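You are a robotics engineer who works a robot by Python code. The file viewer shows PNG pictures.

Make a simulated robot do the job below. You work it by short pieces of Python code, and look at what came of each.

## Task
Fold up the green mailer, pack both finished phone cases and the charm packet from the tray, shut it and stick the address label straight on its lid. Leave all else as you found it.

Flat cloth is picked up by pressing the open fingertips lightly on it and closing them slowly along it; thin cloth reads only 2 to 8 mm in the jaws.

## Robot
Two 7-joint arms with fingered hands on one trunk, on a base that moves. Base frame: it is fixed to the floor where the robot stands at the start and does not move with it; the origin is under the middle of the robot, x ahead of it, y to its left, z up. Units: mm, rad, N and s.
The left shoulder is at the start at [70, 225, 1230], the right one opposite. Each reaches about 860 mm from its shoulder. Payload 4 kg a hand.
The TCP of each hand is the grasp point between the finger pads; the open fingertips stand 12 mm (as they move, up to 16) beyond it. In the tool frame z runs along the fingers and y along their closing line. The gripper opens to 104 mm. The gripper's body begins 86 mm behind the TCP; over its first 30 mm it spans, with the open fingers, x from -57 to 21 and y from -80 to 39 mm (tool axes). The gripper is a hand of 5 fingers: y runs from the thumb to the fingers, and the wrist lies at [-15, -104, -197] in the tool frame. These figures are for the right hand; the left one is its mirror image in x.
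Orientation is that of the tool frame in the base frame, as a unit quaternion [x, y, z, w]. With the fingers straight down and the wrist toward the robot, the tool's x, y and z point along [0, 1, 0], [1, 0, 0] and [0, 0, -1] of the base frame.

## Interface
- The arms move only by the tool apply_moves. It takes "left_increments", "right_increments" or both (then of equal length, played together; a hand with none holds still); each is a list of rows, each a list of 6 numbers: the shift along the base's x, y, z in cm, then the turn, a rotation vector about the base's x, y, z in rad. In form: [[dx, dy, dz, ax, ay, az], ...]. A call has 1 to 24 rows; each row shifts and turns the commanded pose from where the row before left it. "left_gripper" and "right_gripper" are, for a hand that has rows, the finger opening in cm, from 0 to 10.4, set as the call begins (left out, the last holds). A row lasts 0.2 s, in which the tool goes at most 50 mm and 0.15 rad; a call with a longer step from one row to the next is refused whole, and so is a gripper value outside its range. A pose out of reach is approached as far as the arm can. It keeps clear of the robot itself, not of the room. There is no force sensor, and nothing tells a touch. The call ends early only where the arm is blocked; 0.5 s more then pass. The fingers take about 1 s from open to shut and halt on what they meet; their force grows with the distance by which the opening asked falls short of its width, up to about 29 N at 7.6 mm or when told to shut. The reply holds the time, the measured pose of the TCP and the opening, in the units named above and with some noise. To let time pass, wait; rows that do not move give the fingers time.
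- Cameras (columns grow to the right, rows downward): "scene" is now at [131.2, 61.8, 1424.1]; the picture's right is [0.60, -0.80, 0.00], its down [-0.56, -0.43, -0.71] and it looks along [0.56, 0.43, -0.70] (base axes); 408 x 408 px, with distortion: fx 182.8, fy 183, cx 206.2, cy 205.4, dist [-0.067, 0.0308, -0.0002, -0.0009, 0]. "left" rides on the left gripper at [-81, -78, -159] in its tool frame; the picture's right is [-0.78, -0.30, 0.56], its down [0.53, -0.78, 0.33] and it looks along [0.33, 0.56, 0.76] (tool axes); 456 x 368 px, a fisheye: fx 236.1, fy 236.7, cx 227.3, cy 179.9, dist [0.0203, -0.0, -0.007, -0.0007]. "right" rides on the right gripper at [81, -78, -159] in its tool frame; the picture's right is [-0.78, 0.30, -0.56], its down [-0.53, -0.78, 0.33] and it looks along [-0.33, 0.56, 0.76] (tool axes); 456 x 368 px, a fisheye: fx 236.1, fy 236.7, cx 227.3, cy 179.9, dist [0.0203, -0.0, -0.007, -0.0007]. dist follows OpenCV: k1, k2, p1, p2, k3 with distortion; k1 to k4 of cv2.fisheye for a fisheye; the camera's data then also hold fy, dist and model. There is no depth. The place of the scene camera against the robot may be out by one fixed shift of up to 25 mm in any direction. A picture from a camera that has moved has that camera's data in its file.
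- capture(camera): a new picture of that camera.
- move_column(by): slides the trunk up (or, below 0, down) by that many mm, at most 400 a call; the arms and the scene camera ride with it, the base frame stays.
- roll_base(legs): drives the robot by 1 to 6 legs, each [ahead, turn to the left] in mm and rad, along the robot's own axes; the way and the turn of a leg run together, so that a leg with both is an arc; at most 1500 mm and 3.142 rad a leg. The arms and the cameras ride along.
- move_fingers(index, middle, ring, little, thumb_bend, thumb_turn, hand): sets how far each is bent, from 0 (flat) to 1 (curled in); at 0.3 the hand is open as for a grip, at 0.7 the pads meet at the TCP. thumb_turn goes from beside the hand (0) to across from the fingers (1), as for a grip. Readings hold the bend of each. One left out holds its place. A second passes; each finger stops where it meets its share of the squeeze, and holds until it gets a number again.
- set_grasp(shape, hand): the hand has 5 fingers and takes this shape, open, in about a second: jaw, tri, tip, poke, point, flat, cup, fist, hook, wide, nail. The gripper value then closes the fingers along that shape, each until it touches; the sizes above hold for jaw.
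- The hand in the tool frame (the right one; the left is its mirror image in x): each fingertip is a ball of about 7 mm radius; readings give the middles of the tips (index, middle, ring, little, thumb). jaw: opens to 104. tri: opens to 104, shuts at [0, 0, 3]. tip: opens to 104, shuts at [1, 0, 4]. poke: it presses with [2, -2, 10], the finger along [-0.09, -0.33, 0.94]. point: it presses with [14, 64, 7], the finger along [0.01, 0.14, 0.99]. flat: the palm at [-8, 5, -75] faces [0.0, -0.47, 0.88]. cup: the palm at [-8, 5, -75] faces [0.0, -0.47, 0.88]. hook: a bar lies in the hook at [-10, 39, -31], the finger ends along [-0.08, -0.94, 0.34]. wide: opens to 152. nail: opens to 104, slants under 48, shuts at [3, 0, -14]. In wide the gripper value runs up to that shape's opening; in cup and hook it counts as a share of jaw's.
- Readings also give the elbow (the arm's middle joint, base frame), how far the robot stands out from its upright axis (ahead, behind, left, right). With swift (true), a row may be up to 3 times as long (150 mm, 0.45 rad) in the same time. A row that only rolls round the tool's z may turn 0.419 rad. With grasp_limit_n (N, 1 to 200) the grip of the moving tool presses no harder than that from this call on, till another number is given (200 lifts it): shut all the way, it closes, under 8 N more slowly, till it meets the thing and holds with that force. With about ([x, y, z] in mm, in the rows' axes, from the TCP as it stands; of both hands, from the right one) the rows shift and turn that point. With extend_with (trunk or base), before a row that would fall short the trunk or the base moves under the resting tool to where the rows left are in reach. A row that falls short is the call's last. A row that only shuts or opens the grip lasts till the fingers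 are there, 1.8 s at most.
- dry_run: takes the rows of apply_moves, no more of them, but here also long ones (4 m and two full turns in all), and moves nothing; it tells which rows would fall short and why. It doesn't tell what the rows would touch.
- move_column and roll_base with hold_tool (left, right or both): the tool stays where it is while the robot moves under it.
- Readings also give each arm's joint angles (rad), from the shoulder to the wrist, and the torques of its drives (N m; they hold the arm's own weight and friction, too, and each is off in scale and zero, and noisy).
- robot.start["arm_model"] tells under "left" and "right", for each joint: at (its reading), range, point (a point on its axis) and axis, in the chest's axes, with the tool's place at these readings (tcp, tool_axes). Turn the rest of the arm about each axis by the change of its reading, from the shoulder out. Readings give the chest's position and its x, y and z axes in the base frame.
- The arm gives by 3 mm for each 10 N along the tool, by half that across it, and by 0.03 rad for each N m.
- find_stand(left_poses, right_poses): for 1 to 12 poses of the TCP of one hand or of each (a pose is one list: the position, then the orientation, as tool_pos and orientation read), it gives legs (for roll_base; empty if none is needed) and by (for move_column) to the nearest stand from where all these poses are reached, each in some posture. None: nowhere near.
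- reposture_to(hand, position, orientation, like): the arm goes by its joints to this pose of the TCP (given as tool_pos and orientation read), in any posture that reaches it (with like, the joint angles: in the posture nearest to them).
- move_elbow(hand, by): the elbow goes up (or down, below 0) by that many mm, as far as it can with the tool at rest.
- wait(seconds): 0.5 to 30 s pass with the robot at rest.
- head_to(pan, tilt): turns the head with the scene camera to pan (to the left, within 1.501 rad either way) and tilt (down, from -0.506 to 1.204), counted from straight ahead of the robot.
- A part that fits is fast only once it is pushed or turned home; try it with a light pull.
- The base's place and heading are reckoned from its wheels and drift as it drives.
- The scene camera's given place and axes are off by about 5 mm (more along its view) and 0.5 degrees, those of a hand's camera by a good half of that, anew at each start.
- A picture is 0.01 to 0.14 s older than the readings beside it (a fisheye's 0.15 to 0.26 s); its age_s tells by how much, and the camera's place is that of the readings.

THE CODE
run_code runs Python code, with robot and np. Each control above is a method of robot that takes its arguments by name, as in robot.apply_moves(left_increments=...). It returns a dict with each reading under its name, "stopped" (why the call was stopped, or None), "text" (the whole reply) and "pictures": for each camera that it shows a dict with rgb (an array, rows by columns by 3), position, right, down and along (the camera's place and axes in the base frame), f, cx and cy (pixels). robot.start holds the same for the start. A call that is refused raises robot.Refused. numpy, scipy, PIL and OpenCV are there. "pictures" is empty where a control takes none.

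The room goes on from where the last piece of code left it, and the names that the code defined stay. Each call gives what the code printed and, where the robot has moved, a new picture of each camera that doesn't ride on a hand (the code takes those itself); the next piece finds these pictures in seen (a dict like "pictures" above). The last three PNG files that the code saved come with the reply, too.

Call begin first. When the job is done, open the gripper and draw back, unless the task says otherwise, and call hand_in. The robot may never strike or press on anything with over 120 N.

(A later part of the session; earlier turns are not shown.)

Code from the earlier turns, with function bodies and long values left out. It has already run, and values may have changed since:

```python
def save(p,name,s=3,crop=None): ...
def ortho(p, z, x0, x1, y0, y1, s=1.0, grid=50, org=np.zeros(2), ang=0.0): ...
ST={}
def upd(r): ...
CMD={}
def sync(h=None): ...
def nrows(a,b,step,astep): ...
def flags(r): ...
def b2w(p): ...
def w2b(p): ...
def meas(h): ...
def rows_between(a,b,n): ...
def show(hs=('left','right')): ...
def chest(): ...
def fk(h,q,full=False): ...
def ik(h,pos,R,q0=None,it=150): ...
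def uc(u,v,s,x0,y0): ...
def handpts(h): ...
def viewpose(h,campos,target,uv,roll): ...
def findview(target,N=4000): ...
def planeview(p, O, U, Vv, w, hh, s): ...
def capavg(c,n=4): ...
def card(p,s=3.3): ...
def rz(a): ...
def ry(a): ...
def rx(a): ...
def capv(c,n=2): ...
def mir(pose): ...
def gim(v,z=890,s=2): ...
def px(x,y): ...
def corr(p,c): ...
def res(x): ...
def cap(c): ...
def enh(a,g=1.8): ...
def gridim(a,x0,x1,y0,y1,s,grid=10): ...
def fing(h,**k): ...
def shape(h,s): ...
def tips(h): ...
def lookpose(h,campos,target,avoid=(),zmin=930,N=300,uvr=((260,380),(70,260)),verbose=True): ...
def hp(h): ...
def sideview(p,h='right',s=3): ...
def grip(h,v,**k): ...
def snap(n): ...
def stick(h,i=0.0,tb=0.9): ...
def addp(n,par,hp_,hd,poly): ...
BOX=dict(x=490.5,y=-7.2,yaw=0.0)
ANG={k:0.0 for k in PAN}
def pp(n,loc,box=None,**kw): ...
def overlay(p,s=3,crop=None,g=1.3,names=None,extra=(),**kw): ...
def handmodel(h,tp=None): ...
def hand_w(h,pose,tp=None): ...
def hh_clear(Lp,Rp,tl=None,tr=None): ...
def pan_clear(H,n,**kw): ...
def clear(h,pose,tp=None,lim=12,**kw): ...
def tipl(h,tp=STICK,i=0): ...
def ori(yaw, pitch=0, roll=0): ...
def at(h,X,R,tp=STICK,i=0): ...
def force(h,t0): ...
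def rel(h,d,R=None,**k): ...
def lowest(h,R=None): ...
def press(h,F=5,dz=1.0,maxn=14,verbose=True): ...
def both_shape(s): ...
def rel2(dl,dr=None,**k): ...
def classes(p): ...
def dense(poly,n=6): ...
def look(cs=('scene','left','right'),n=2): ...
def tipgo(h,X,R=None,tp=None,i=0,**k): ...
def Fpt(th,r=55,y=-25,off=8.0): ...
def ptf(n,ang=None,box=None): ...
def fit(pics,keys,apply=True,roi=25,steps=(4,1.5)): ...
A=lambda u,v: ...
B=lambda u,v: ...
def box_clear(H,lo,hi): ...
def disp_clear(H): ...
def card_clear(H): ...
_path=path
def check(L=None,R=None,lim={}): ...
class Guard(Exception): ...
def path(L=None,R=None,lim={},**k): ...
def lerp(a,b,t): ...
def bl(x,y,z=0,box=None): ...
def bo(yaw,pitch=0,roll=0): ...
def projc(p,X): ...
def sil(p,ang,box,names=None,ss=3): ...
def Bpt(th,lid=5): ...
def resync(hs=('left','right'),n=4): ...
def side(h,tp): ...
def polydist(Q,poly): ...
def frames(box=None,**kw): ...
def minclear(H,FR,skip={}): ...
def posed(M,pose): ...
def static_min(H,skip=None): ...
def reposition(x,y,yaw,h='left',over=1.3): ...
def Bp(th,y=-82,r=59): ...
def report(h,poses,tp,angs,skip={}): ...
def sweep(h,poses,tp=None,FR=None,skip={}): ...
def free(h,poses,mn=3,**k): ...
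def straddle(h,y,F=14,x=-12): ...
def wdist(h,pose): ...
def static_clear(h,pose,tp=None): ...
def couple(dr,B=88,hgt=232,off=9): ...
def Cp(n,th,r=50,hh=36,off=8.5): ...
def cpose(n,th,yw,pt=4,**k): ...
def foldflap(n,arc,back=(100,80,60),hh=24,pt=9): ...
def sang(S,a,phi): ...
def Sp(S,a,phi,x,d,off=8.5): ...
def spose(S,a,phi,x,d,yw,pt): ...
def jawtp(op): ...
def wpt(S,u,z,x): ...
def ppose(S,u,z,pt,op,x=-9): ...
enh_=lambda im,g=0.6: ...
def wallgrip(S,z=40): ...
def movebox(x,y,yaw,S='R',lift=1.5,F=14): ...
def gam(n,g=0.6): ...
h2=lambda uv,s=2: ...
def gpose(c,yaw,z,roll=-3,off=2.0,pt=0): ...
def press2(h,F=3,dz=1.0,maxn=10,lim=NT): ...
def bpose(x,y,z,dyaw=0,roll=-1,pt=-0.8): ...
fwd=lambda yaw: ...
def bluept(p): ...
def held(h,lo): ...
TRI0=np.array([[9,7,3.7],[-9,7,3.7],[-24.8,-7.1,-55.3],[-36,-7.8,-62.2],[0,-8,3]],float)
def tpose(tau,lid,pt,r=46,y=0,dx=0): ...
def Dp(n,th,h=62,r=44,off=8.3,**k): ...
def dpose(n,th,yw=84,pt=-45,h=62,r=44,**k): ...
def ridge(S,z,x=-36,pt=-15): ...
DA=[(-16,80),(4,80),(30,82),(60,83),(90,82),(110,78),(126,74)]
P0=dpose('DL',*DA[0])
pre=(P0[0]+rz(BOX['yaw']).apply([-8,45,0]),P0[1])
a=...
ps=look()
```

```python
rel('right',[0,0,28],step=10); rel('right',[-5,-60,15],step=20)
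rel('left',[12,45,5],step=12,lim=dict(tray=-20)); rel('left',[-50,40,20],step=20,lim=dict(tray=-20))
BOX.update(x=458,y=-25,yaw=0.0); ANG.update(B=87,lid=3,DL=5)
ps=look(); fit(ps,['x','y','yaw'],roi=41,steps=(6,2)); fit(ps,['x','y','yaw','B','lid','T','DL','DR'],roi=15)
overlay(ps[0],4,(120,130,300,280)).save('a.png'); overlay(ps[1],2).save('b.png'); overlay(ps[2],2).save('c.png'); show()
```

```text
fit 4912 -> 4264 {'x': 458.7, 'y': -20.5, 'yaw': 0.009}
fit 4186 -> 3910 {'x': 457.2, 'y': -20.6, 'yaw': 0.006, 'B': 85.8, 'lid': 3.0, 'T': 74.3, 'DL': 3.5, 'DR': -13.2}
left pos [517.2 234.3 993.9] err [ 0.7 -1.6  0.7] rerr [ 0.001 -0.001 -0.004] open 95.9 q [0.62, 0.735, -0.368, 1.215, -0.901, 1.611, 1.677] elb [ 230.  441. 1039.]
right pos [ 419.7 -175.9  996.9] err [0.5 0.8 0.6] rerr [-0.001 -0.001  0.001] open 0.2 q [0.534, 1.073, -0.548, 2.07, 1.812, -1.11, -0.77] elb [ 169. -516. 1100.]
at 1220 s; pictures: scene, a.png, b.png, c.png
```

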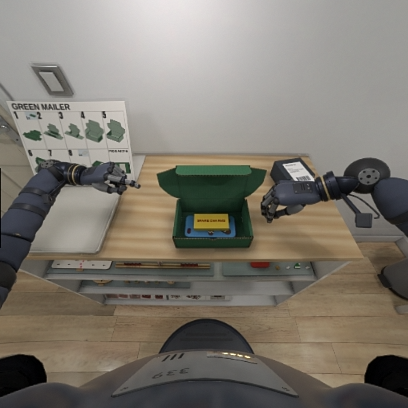

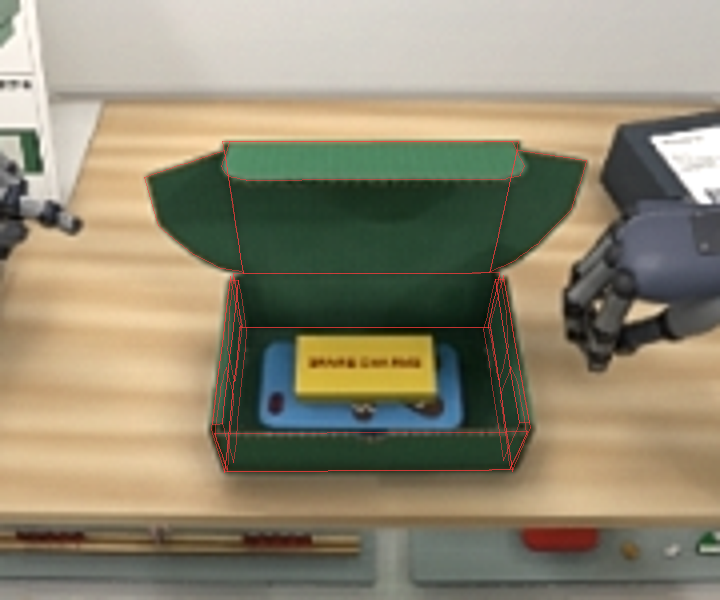

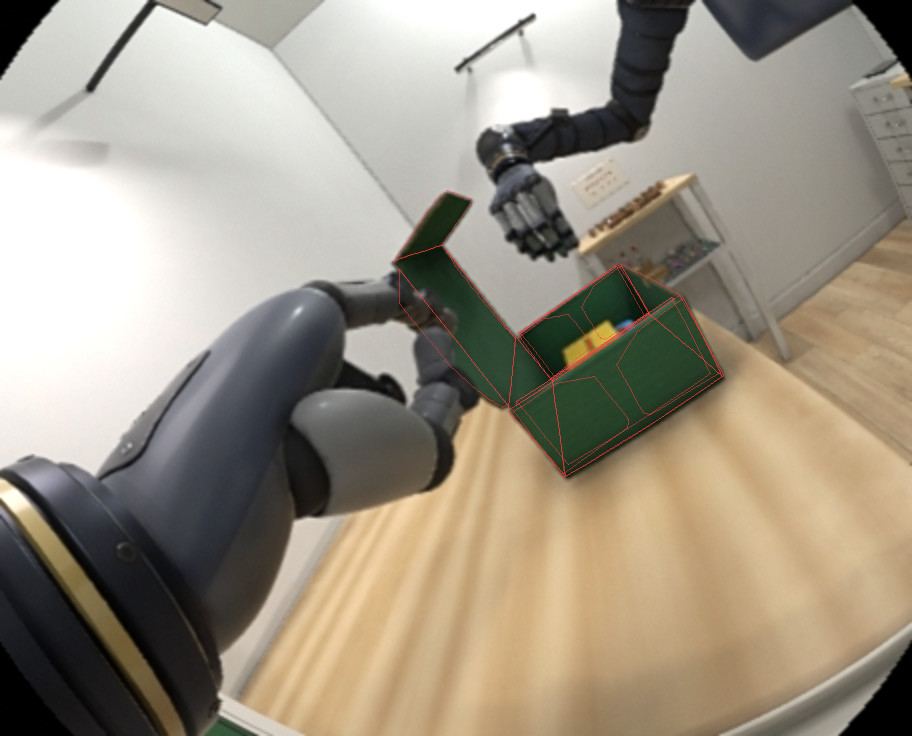

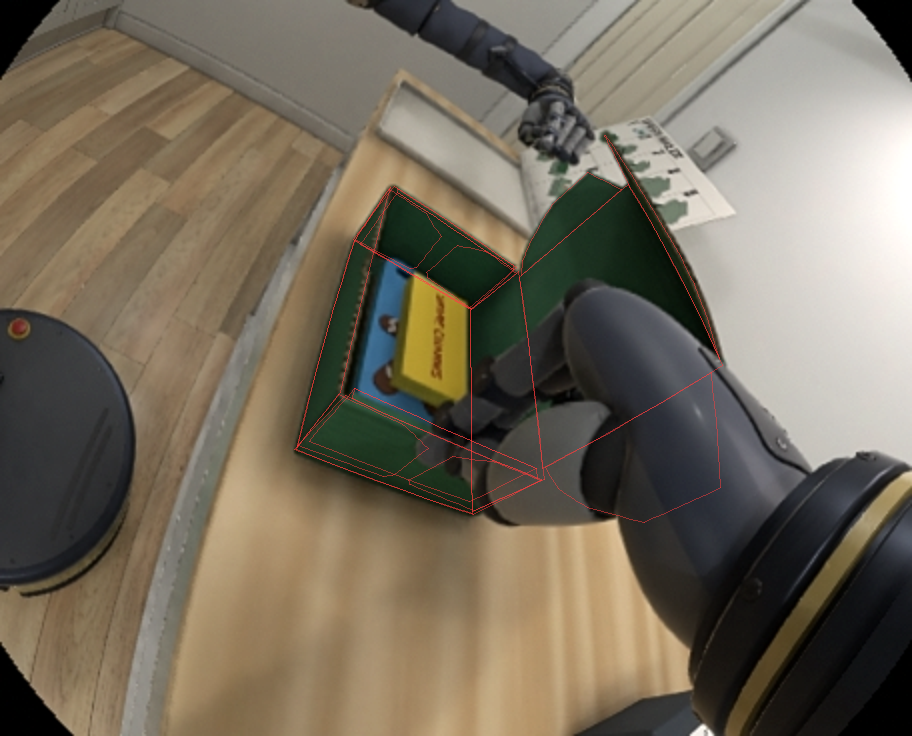

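```python
def dpin(n,th,psi,h=76,r=44,roll=76,dx=0):
    s=1 if n=='DL' else -1
    X=pp(n,[137+h,s*(101.3+r),dx],**{n:th}); R=bo(s*psi,0,-s*roll)
    return (X-R.apply([0,0,3.3]),R)
DS=[(5,12),(15,24),(28,34),(45,46),(62,55),(78,61),(92,64)]
NM=len(handmodel('left',side('left',TRI0)))
for n,hd in(('DL','left'),('DR','right')):
    q=np.array(ST[hd+'_joint angles'])
    for t,ps_ in [(ANG[n],ANG[n]+4)]+DS:
        P=dpin(n,t,ps_); H=posed(handmodel(hd,side(hd,TRI0)),P); FR=frames(**{n:t}); FR.pop(n); c=minclear(H,FR); q,e,ea,pts=ik(hd,*P,q0=q)
        print(n,round(t),round(c[0]),c[1:],'stat',round(static_min(H)),q.round(2),round(e,1),round(ea,2),pts[3].round(),round(wdist(hd,P)))
for t,ps_ in DS[-2:]: print(hh_clear(dpin('DL',t,ps_),dpin('DR',t,ps_),tl=side('left',TRI0),tr=TRI0))
```

```text
DL 4 34 ('lid', 9) stat 102 [ 0.59  1.12 -0.96  2.    0.95 -0.08  1.57] 0.0 0.0 [ 169.  511. 1105.] 380
DL 5 35 ('lid', 9) stat 104 [ 0.23  0.92 -0.5   2.06  0.95 -0.32  1.39] 0.0 0.0 [ 134.  480. 1034.] 365
DL 15 35 ('lid', 9) stat 107 [-0.02  0.52 -0.17  2.2   0.58 -0.63  1.41] 0.0 0.0 [ 83. 383. 943.] 325
DL 28 35 ('lid', 9) stat 107 [-0.11  0.29 -0.15  2.3   0.25 -0.74  1.48] 0.0 0.0 [ 54. 314. 915.] 298
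DL 45 34 ('lid', 9) stat 107 [-0.18  0.15 -0.27  2.37 -0.24 -0.82  1.72] 0.0 0.0 [ 32. 266. 906.] 280
DL 62 33 ('lid', 9) stat 107 [-0.19  0.08 -0.42  2.36 -0.62 -0.91  1.93] 0.0 0.0 [ 26. 239. 904.] 280
DL 78 32 ('lid', 9) stat 107 [-0.17  0.04 -0.54  2.33 -0.86 -1.01  2.07] 0.0 0.0 [ 31. 224. 903.] 290
DL 92 31 ('lid', 9) stat 107 [-0.14  0.01 -0.62  2.3  -0.98 -1.08  2.14] 0.0 0.0 [ 39. 216. 903.] 300
DR -13 34 ('lid', 9) stat 71 [ 0.32  0.56 -0.08  1.65  1.73 -1.09  0.36] 0.0 0.0 [ 177. -401.  971.] 464
DR 5 35 ('lid', 9) stat 93 [ 0.05  0.59 -0.04  2.01  1.3  -0.71  0.81] 0.0 0.0 [ 103. -411.  958.] 378
DR 15 35 ('lid', 9) stat 107 [-0.06  0.47 -0.01  2.17  0.85 -0.69  1.13] 0.0 0.0 [  72. -377.  937.] 335
DR 28 35 ('lid', 9) stat 107 [-0.14  0.31 -0.02  2.28  0.47 -0.74  1.33] 0.0 0.0 [  47. -329.  918.] 303
DR 45 34 ('lid', 9) stat 107 [-0.2   0.19 -0.14  2.37 -0.04 -0.78  1.61] 0.0 0.0 [  26. -287.  909.] 278
DR 62 33 ('lid', 9) stat 107 [-0.22  0.11 -0.29  2.4  -0.44 -0.85  1.84] 0.0 0.0 [  17. -258.  907.] 271
DR 78 32 ('lid', 9) stat 107 [-0.21  0.06 -0.41  2.38 -0.71 -0.94  1.98] 0.0 0.0 [  19. -241.  905.] 276
DR 92 31 ('lid', 9) stat 107 [-0.19  0.04 -0.49  2.35 -0.85 -1.    2.06] 0.0 0.0 [  25. -233.  904.] 283
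138.93963783157042
94.15629991518668
at 1220 s; pictures: none, as the robot has not moved
```

```python
r=upd(robot.move_column(by=115,hold_tool='both')); resync()
shape('left','jaw'); robot.wait(seconds=0.7); shape('left','tri'); shape('right','tri')
upd(robot.apply_moves(left_increments=[[0]*6],right_increments=[[0]*6],left_gripper=3.6,right_gripper=3.6)); upd(robot.wait(seconds=0.8))
GL_=dpin('DL',ANG['DL'],ANG['DL']+5); GR_=dpin('DR',ANG['DR'],0)
back=lambda P,d:(P[0]+P[1].apply([0,0,-d]),P[1])
wl=[(np.array([500,235,1040.]),ori(-40,-25,-35)),back(GL_,60)]
wr=[(np.array([450,-240,1040.]),ori(45,-15,30)),back(GR_,60)]
print(sweep('left',wl),sweep('right',wr),check(L=wl,R=wr))
_path(L=wl,R=wr,step=30,dry=True)
```

```text
(np.float64(38.8), 'DL', 9, 1, 18, 18) (np.float64(31.0), 'DR', 9, 1, 14, 18) {}
every row is in reach
left fingertips at the last pose, as now bent (base frame): [[559.0, 702.0, 1050.0], [558.0, 706.0, 1032.0], [506.0, 752.0, 1031.0], [502.0, 761.0, 1021.0], [510.0, 687.0, 1041.0]]
right fingertips at the last pose, as now bent (base frame): [[668.0, 313.0, 1050.0], [669.0, 309.0, 1032.0], [651.0, 242.0, 1031.0], [652.0, 233.0, 1022.0], [620.0, 299.0, 1041.0]]
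at 1232 s; pictures: scene
```

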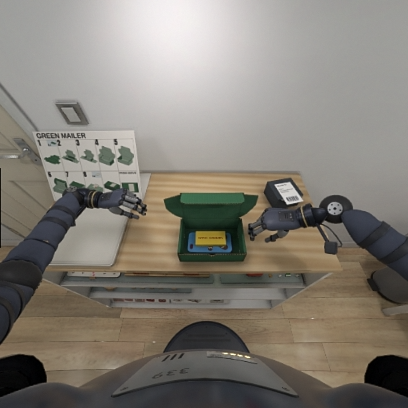

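```python
path(L=wl,R=wr,step=28); show()
ps=look(); fit(ps,['x','y','yaw','B','lid','DL','DR'],roi=15)
GL_=dpin('DL',ANG['DL'],ANG['DL']+5); GR_=dpin('DR',ANG['DR'],0)
print(sweep('left',[back(GL_,40),GL_]),sweep('right',[back(GR_,40),GR_]))
path(L=[back(GL_,40),GL_],R=[back(GR_,40),GR_],step=12)
ps=look()
overlay(ps[0],4,(120,150,300,300)).save('a.png'); overlay(ps[1],2).save('b.png'); overlay(ps[2],2).save('c.png'); show()
```

```text
left pos [ 518.6  185.7 1042.2] err [-1.1 -0.1  1. ] rerr [-0.004  0.005 -0.007] open 34.5 q [0.131, 0.969, -0.557, 1.759, -0.648, 0.279, 2.911] elb [ 116.  487. 1153.]
right pos [ 544.5 -224.9 1040.6] err [ 0.3  0.7 -0.3] rerr [ 0.001 -0.005  0.   ] open 36.0 q [0.253, 0.873, -0.468, 1.487, 2.368, -0.677, -0.175] elb [ 146. -476. 1135.]
fit 4872 -> 4385 {'x': 458.5, 'y': -22.6, 'yaw': 0.012, 'B': 85.2, 'lid': 3.1, 'DL': 3.6, 'DR': -12.3}
(np.float64(14.9), 'DL', 9, 1, 3, 5) (np.float64(13.2), 'DR', 9, 1, 3, 5)
left pos [ 530.1  126.5 1027. ] err [-0.2 -0.2  0.4] rerr [ 0.     0.006 -0.006] open 34.5 q [0.3, 0.901, -0.806, 1.758, -0.501, 0.11, 2.751] elb [ 146.  472. 1141.]
right pos [ 546.9 -167.9 1027.4] err [0.3 1.2 1.1] rerr [ 0.001 -0.005 -0.006] open 36.0 q [0.281, 0.792, -0.553, 1.532, 2.274, -0.559, -0.126] elb [ 151. -454. 1122.]
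at 1238 s; pictures: scene, a.png, b.png, c.png
```

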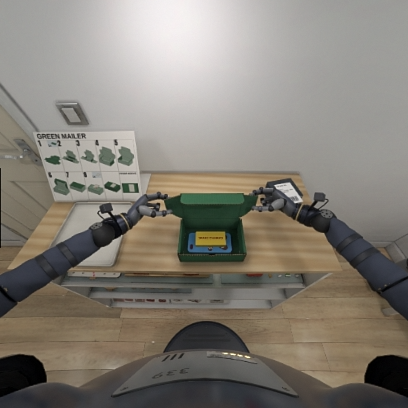

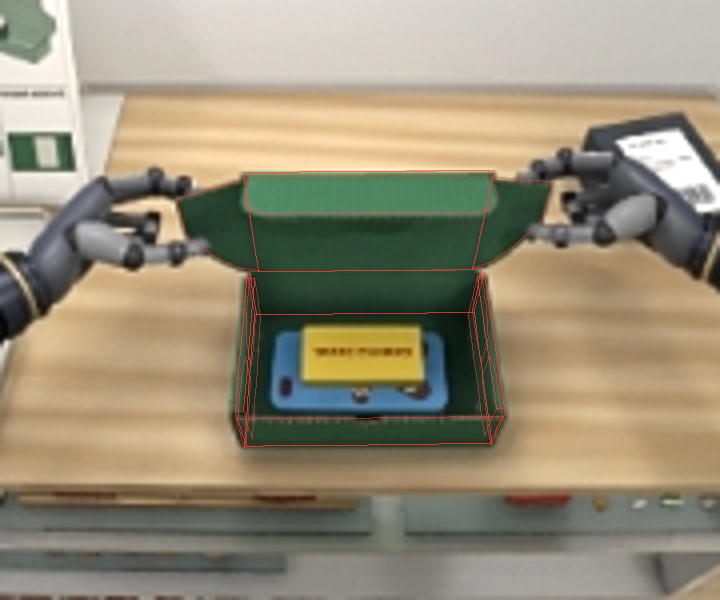

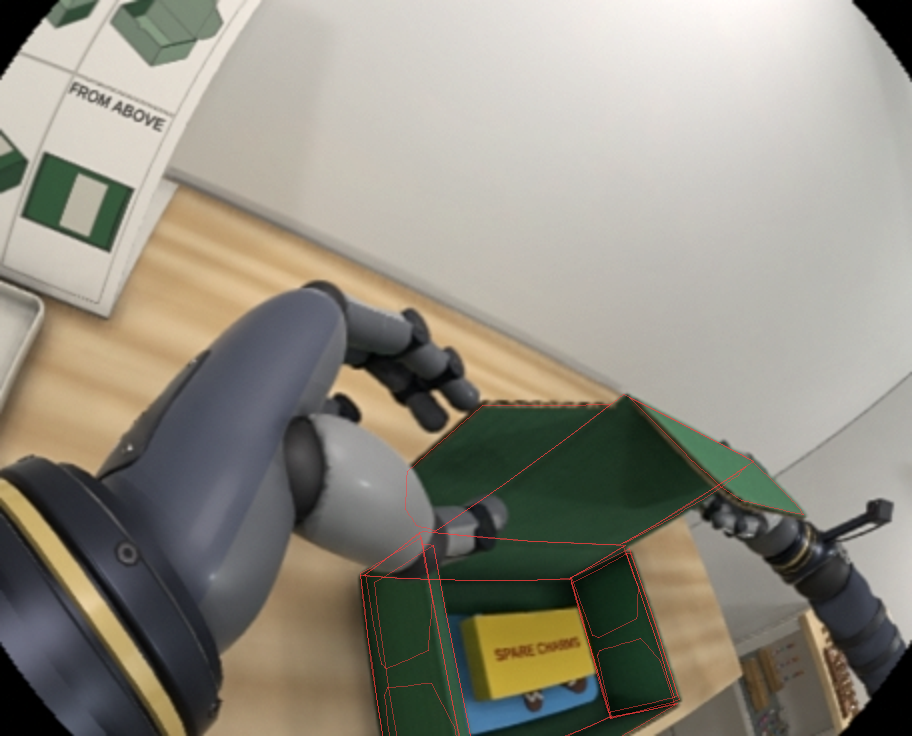

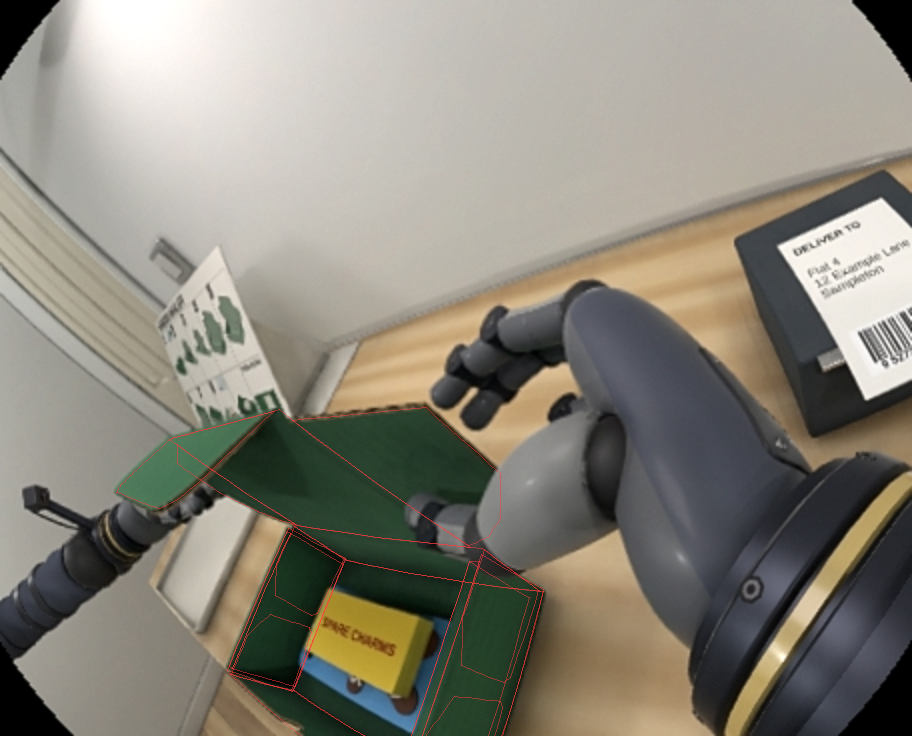

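```python
LP=[dpin('DL',*d) for d in DS]; RP=[dpin('DR',*d) for d in DS]
r=_path(L=LP,R=RP,step=40,astep=0.13,dry=True)
assert 'every row is in reach' in r['text']
upd(robot.apply_moves(left_increments=[[0]*6],right_increments=[[0]*6],left_gripper=0,right_gripper=0,grasp_limit_n=12)); upd(robot.wait(seconds=0.8))
def errs(): return [(meas(h)[0]-CMD[h][0]).round(1) for h in('left','right')]
for i in range(4):
    path(L=[LP[i]],R=[RP[i]],step=4,astep=0.05); print(DS[i],errs())
ANG.update(DL=45,DR=45)
ps=look()
overlay(ps[0],4,(120,150,300,300)).save('a.png'); overlay(ps[1],2).save('b.png'); overlay(ps[2],2).save('c.png'); show()
```

```text
every row is in reach
left fingertips at the last pose, as now bent (base frame): [[536.0, 610.0, 1037.0], [532.0, 611.0, 1019.0], [465.0, 594.0, 1018.0], [455.0, 596.0, 1008.0], [521.0, 562.0, 1028.0]]
right fingertips at the last pose, as now bent (base frame): [[591.0, 375.0, 1037.0], [587.0, 372.0, 1019.0], [519.0, 359.0, 1018.0], [511.0, 354.0, 1009.0], [557.0, 412.0, 1028.0]]
(5, 12) [array([ 0.6, -0.3,  0.3]), array([-0.8,  0.6,  1.6])]
(15, 24) [array([-0.9,  0.5,  0.1]), array([-0.6,  0.6,  0. ])]
(28, 34) [array([-0.4,  2.3,  0.7]), array([-0. , -2.4,  2. ])]
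(45, 46) [array([-1.2,  1.9,  1.4]), array([-0.4, -2.4,  3.3])]
left pos [ 499.4  114.1 1028.8] err [-1.   1.6  1.4] rerr [ 0.     0.005 -0.002] open 0.1 q [-0.166, 0.456, -0.527, 2.084, -0.757, -0.648, 2.503] elb [  37.  360. 1045.]
right pos [ 502.3 -158.3 1028.3] err [-1.4 -1.6  0.9] rerr [-0.002  0.001 -0.005] open 0.2 q [0.058, 0.819, -0.824, 2.082, 2.32, 0.806, -0.204] elb [  96. -457. 1108.]
at 1248 s; pictures: scene, a.png, b.png, c.png
```

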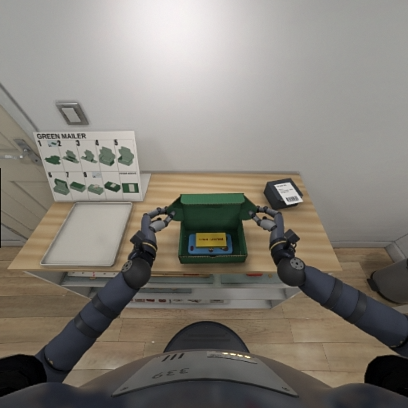

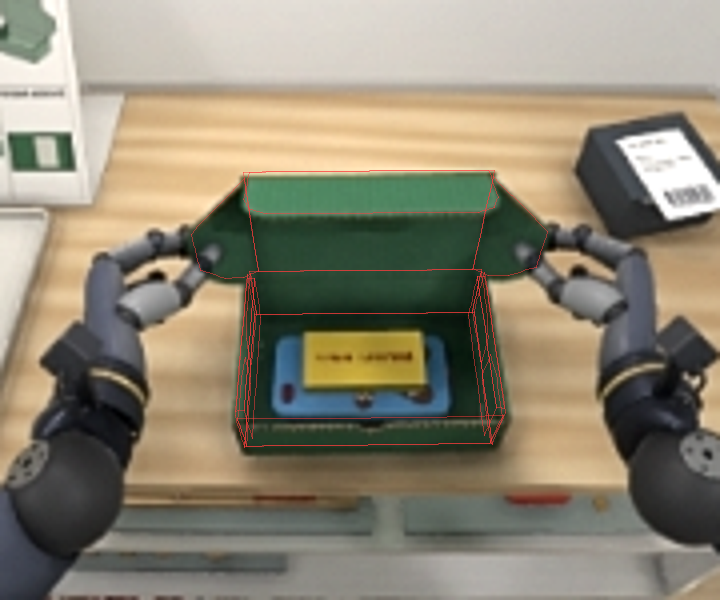

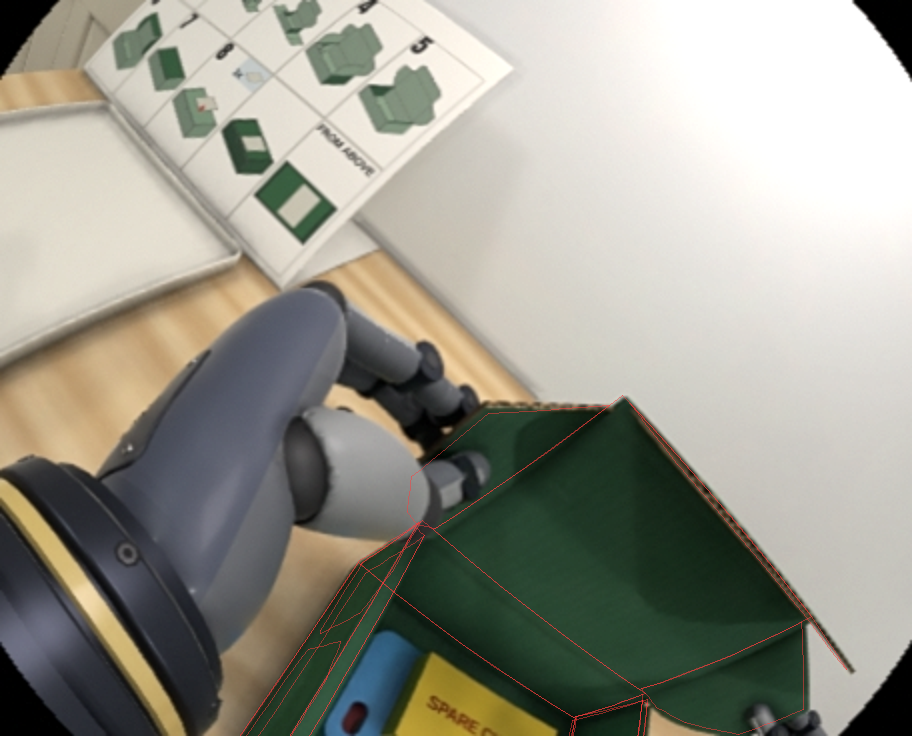

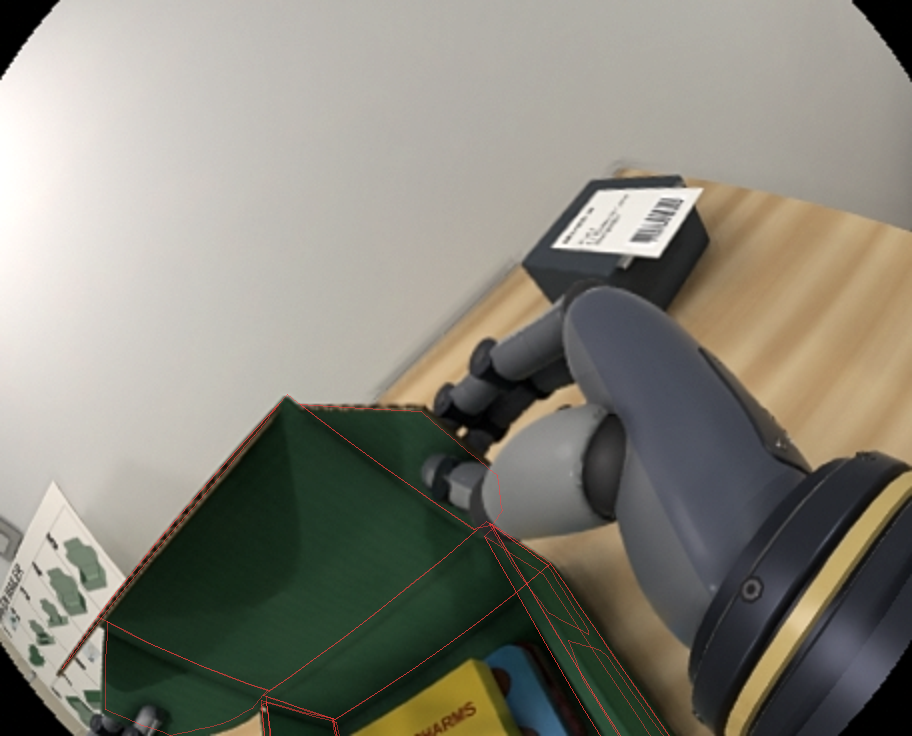

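```python
for d in [(62,55),(78,61),(92,66),(104,70)]:
    path(L=[dpin('DL',*d)],R=[dpin('DR',*d)],step=4,astep=0.05); print(d,errs())
ANG.update(DL=102,DR=102)
ps=look()
overlay(ps[0],4,(120,150,300,300)).save('a.png'); overlay(ps[1],2).save('b.png'); overlay(ps[2],2).save('c.png'); show(); print(hh_clear(CMD['left'],CMD['right']))
```

```text
(62, 55) [array([-2.1,  1.8,  2. ]), array([-2.3, -2.6,  1.4])]
(78, 61) [array([-0.6,  3. ,  2. ]), array([ 0.1, -2.2,  2.7])]
(92, 66) [array([-0.8,  3.4,  0.4]), array([-1.1, -3.6,  1. ])]
(104, 70) [array([0.3, 5. , 1.4]), array([-0.4, -6.5,  0.1])]
left pos [ 488.9   74.7 1029.3] err [0.3 5.1 1.5] rerr [-0.     0.006  0.02 ] open 0.1 q [-0.19, 0.031, -0.658, 1.951, -1.302, -1.054, 2.623] elb [  23.  222. 1020.]
right pos [ 490.6 -120.4 1028. ] err [-0.3 -6.5  0.2] rerr [-0.008  0.004 -0.026] open 0.0 q [0.019, 0.375, -0.881, 2.016, 2.072, 1.321, -0.377] elb [  88. -337. 1033.]
29.280462663660373
at 1253 s; pictures: scene, a.png, b.png, c.png
```

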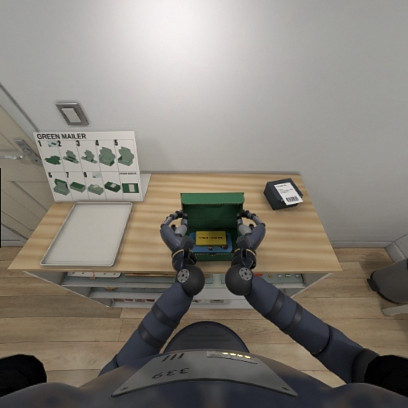

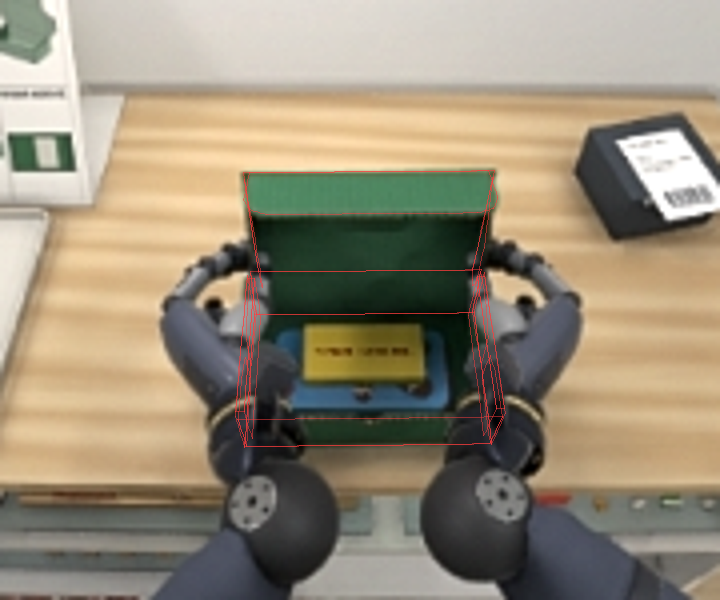

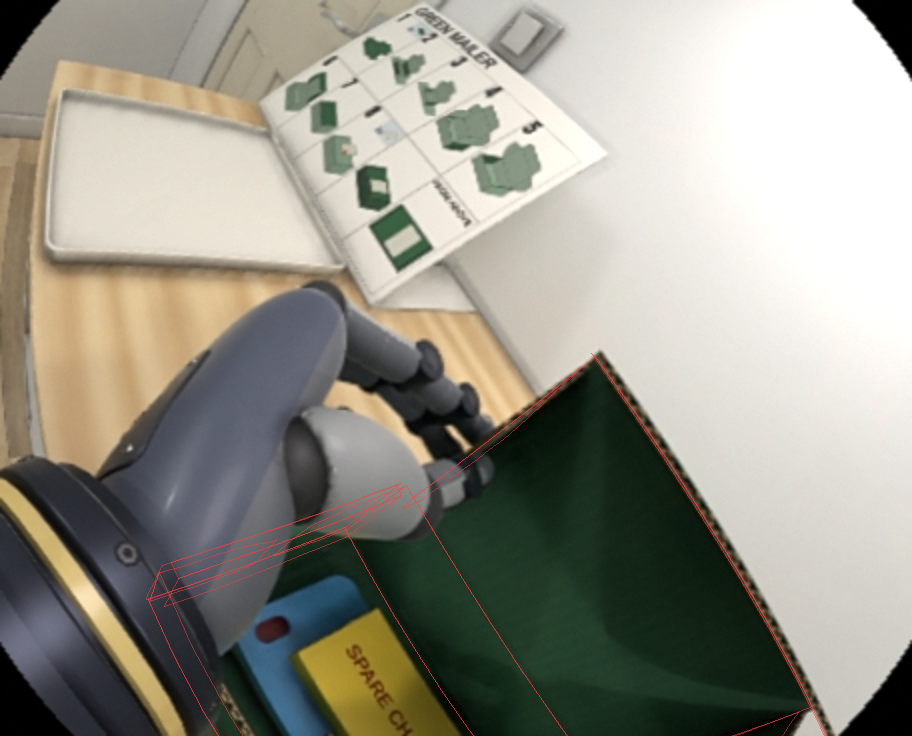

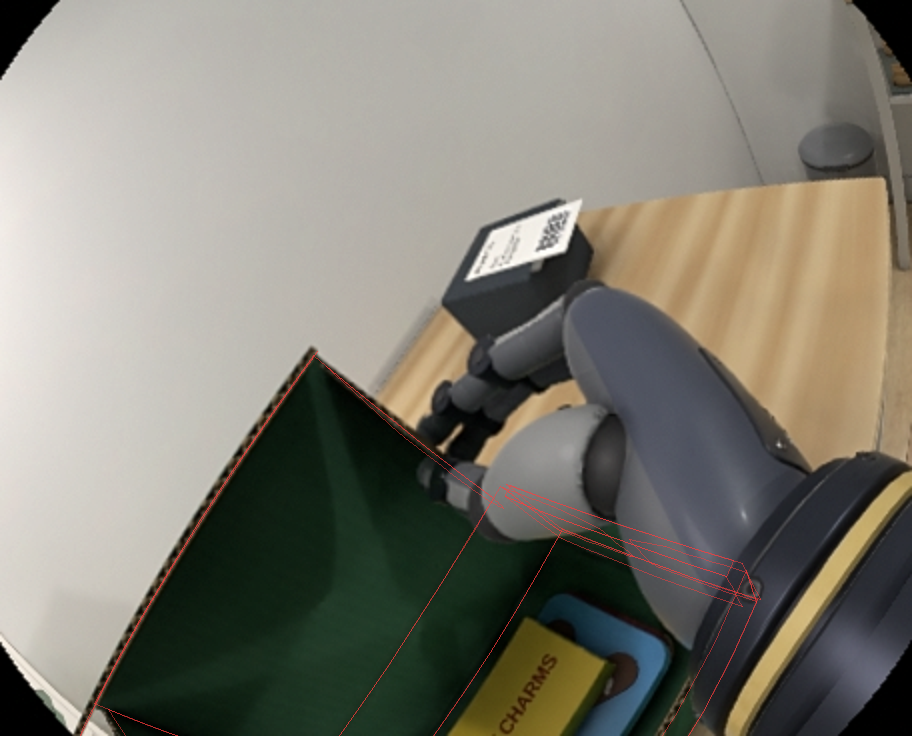

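```python
for d in [(88,62),(72,55)]:
    path(L=[dpin('DL',*d)],R=[dpin('DR',*d)],step=5,astep=0.06)
upd(robot.apply_moves(left_increments=[[0]*6],right_increments=[[0]*6],left_gripper=3.6,right_gripper=3.6,grasp_limit_n=200)); upd(robot.wait(seconds=0.8))
print(np.array(ST['left_fingertips'])[[0,1,4]],np.array(ST['right_fingertips'])[[0,1,4]])
ANG.update(DL=66,DR=66)
ps=look(); fit(ps,['x','y','yaw','B','lid','DL','DR'],roi=15)
overlay(ps[0],4,(120,150,300,300)).save('a.png'); overlay(ps[1],2).save('b.png'); overlay(ps[2],2).save('c.png')
def dpush(n,th,psi,h=76,r=44,roll=84):
    s=1 if n=='DL' else -1; R=bo(s*psi,0,-s*roll)
    return (Dp(n,th,h,r)-R.apply([0,24.5,4]),R)
```

```text
[[ -9.5  25.1   3.9]
 [  9.   25.    3.2]
 [  0.3 -26.1   2.7]] [[  9.2  25.3   3.8]
 [ -9.3  24.5   4.1]
 [ -0.5 -26.1   2.9]]
fit 7234 -> 6572 {'x': 455.3, 'y': -23.6, 'yaw': 0.013, 'B': 85.8, 'lid': 2.1, 'DL': 62.6, 'DR': 65.0}
at 1258 s; pictures: scene, a.png, b.png, c.png
```

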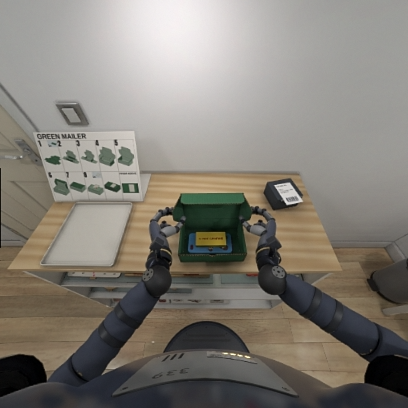

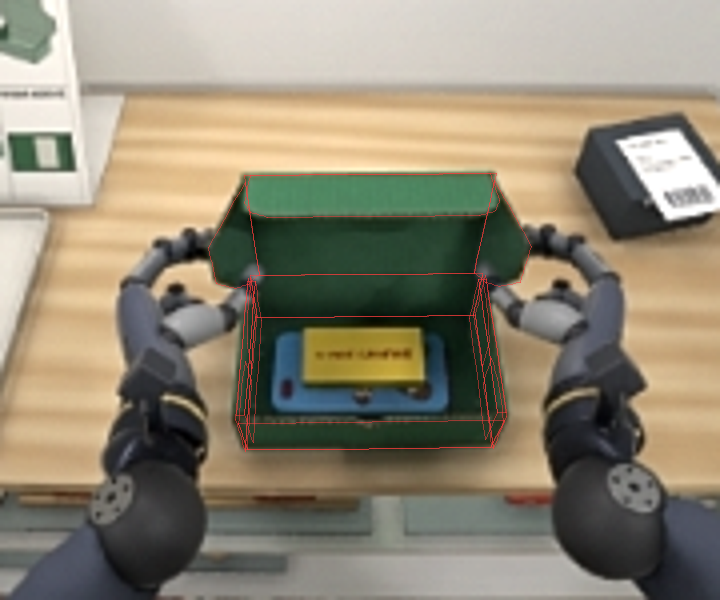

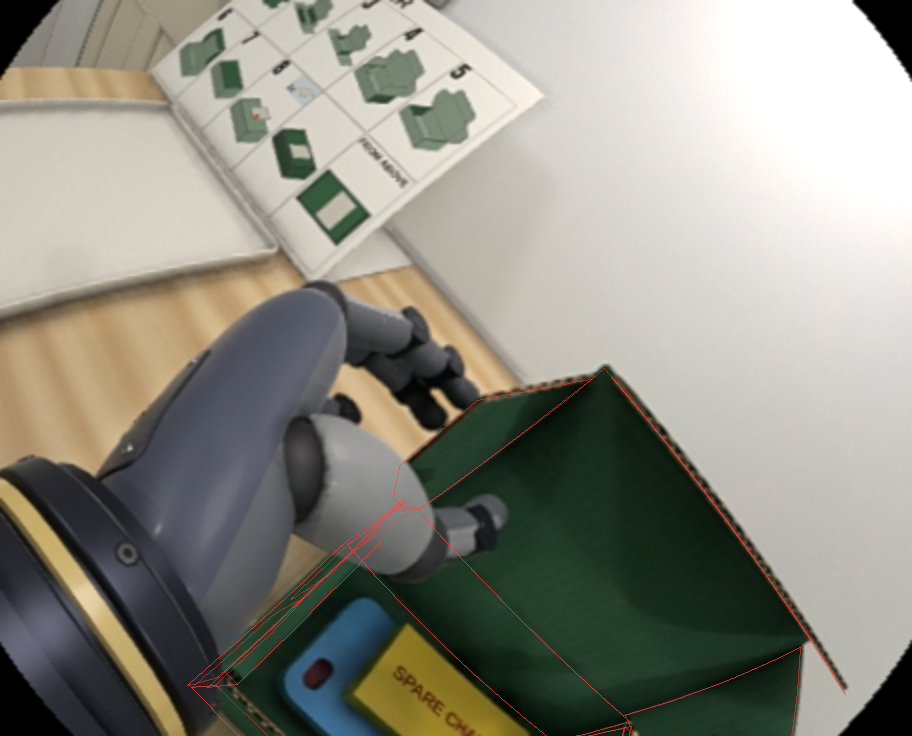

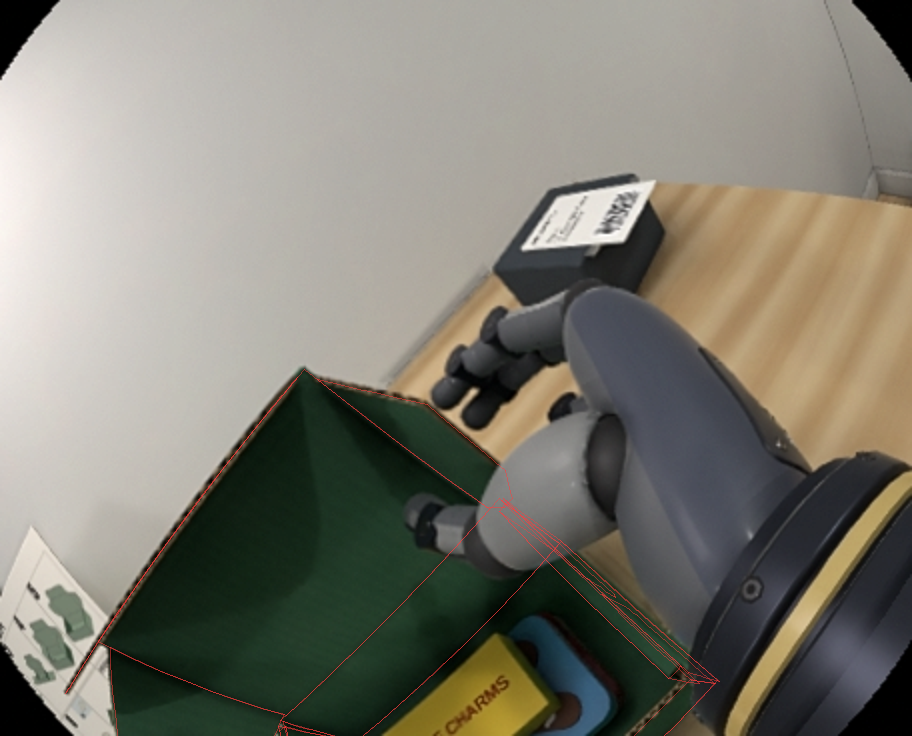

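```python
path(L=[back(CMD['left'],45)],R=[back(CMD['right'],45)],step=15)
PL=dpose('DL',64,90,-45,92,27); PR=dpose('DR',64,90,-45,92,27)
outL=(PL[0]+[-10,75,15],PL[1]); outR=(PR[0]+[-10,-75,15],PR[1])
wl=[(CMD['left'][0]+[0,55,5],CMD['left'][1]),outL]; wr=[(CMD['right'][0]+[0,-55,5],CMD['right'][1]),outR]
print(sweep('left',wl),sweep('right',wr),check(L=wl,R=wr))
r=_path(L=wl,R=wr,step=40,dry=True)
if 'every row is in reach' in r['text']:
    path(L=wl,R=wr,step=28)
    shape('left','jaw'); shape('right','jaw'); shape('left','point'); shape('right','point'); upd(robot.wait(seconds=1.0)); resync()
    print(np.array(ST['left_fingertips'])[[0,4]],np.array(ST['right_fingertips'])[[0,4]])
    ps=look(); fit(ps,['x','y','yaw','B','lid','T','DL','DR'],roi=15)
    overlay(ps[0],4,(120,150,300,300)).save('a.png'); overlay(ps[1],2).save('b.png'); overlay(ps[2],2).save('c.png'); show()
```

```text
(np.float64(29.7), 'DL', 72, 0, 1, 7) (np.float64(28.8), 'DR', 72, 0, 1, 7) {}
every row is in reach
left fingertips at the last pose, as now bent (base frame): [[517.0, 705.0, 1029.0], [535.0, 710.0, 1029.0], [536.0, 776.0, 1048.0], [545.0, 784.0, 1051.0], [518.0, 743.0, 994.0]]
right fingertips at the last pose, as now bent (base frame): [[613.0, 278.0, 1029.0], [631.0, 282.0, 1029.0], [661.0, 223.0, 1048.0], [672.0, 220.0, 1052.0], [630.0, 244.0, 994.0]]
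[[-13.5  59.    3.1]
 [-16.5  31.4 -27.5]] [[ 12.6  62.9  -0.3]
 [ 18.5  31.5 -27.8]]
fit 2322 -> 2169 {'x': 456.8, 'y': -22.3, 'yaw': 0.011, 'B': 86.3, 'lid': 1.9, 'T': 74.5, 'DL': 64.7, 'DR': 64.5}
left pos [ 513.1  217.5 1014. ] err [0. 0. 0.] rerr [-0. -0. -0.] open 0.0 q [0.466, 0.538, -0.159, 1.117, -1.166, 1.653, 1.559] elb [ 214.  389. 1100.]
right pos [ 518.3 -262.7 1014.4] err [0. 0. 0.] rerr [ 0. -0. -0.] open 95.9 q [0.92, 0.869, -1.286, 0.929, -0.314, 1.489, 1.152] elb [ 255. -469. 1213.]
at 1273 s; pictures: scene, a.png, b.png, c.png
```

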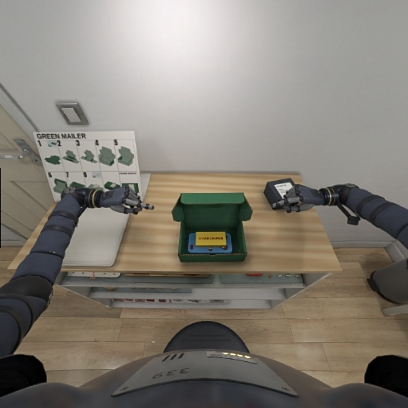

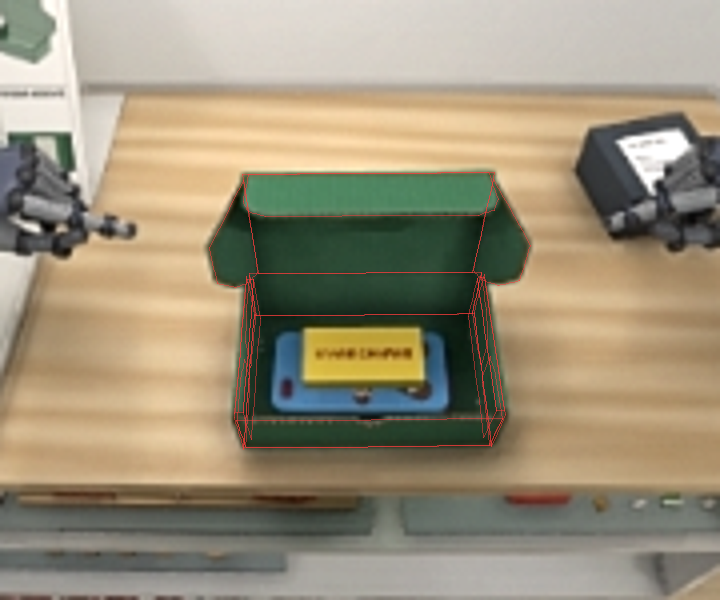

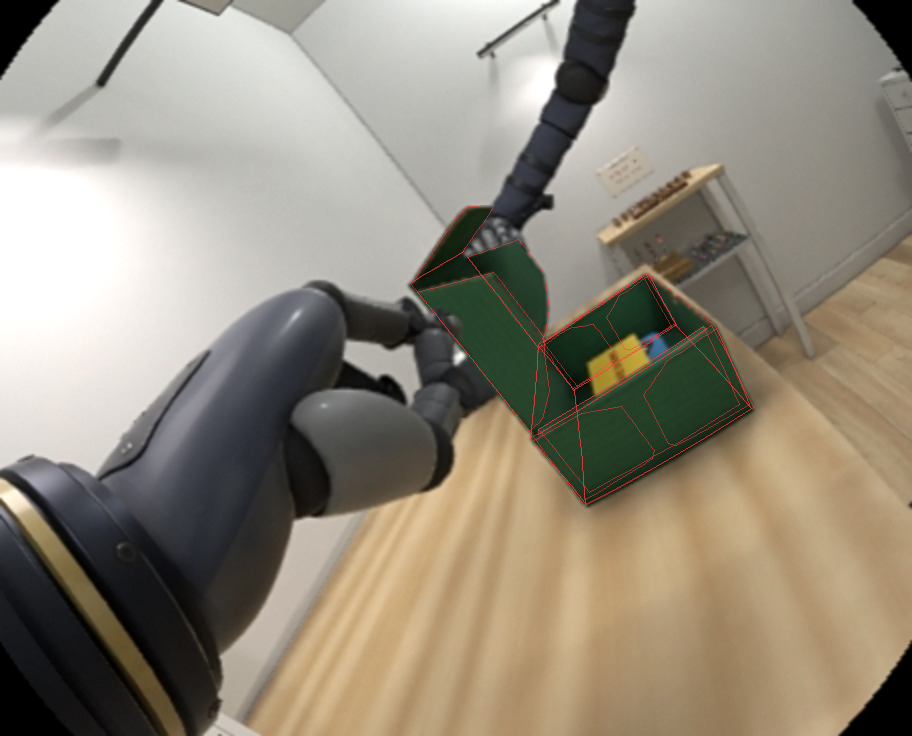

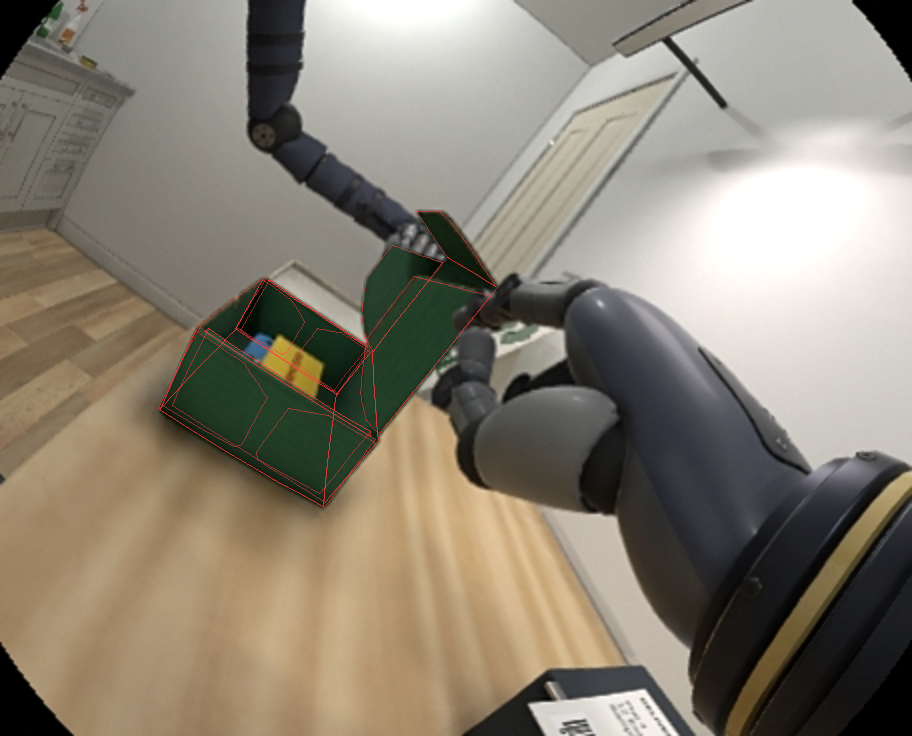

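```python
def both(th,lid=None,B=None,h=92,r=30,pt=-45,**k):
    kw={} if lid is None else dict(lid=lid,B=B)
    return path(L=[dpose('DL',th,90,pt,h,r,**kw)],R=[dpose('DR',th,90,pt,h,r,**kw)],**k)
PL=dpose('DL',64,90,-45,92,30); PR=dpose('DR',64,90,-45,92,30)
path(L=[(PL[0]+[0,14,0],PL[1])],R=[(PR[0]+[0,-14,0],PR[1])],step=15)
for th in (64,78,90,103):
    both(th,step=4); print(th,errs(),tips('left')[0].round(1),tips('right')[0].round(1))
ANG.update(DL=96,DR=96)
p0=cap('scene')
for lid,B in ((8,87),(15,88),(22,89)):
    both(103,lid,B,step=4); print(lid,errs(),tips('left')[0].round(1),tips('right')[0].round(1))
ps=look()
overlay(p0,4,(120,150,300,300)).save('a.png'); ANG.update(lid=22,B=89); overlay(ps[0],4,(120,150,300,300)).save('b.png'); overlay(ps[2],2).save('c.png')
```

```text
64 [array([-0.5,  0.7,  0.1]), array([0.9, 0.5, 0.7])] [ 508.6  101.1 1038.1] [ 511.6 -143.4 1043.8]
78 [array([0.6, 0.5, 0.1]), array([-0.5, -0.1,  0.8])] [ 504.8   94.2 1044.3] [ 505.8 -137.8 1044.1]
90 [array([ 0.4, -0.2,  0.1]), array([-0.4, -0.4, -0.8])] [ 502.7   87.2 1043.5] [ 504.  -131.4 1041.7]
103 [array([-0.5,  0.6,  0.1]), array([ 0.6, -1.5, -1. ])] [ 500.9   82.3 1042.7] [ 504.8 -126.8 1042.1]
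8 [array([0.4, 0.2, 0.3]), array([ 0.1, -0.3, -0.4])] [ 489.8   79.1 1040.4] [ 491.8 -124.7 1039.9]
15 [array([ 0.1, -0.1, -0.7]), array([ 0.4,  0.2, -0.4])] [ 476.4   80.8 1032.1] [ 479.2 -124.7 1032.3]
22 [array([-1.4, -0.4, -1.3]), array([-0.5, -0.1, -0.3])] [ 462.4   79.8 1023.7] [ 465.3 -126.4 1024.3]
at 1283 s; pictures: scene, a.png, b.png, c.png
```

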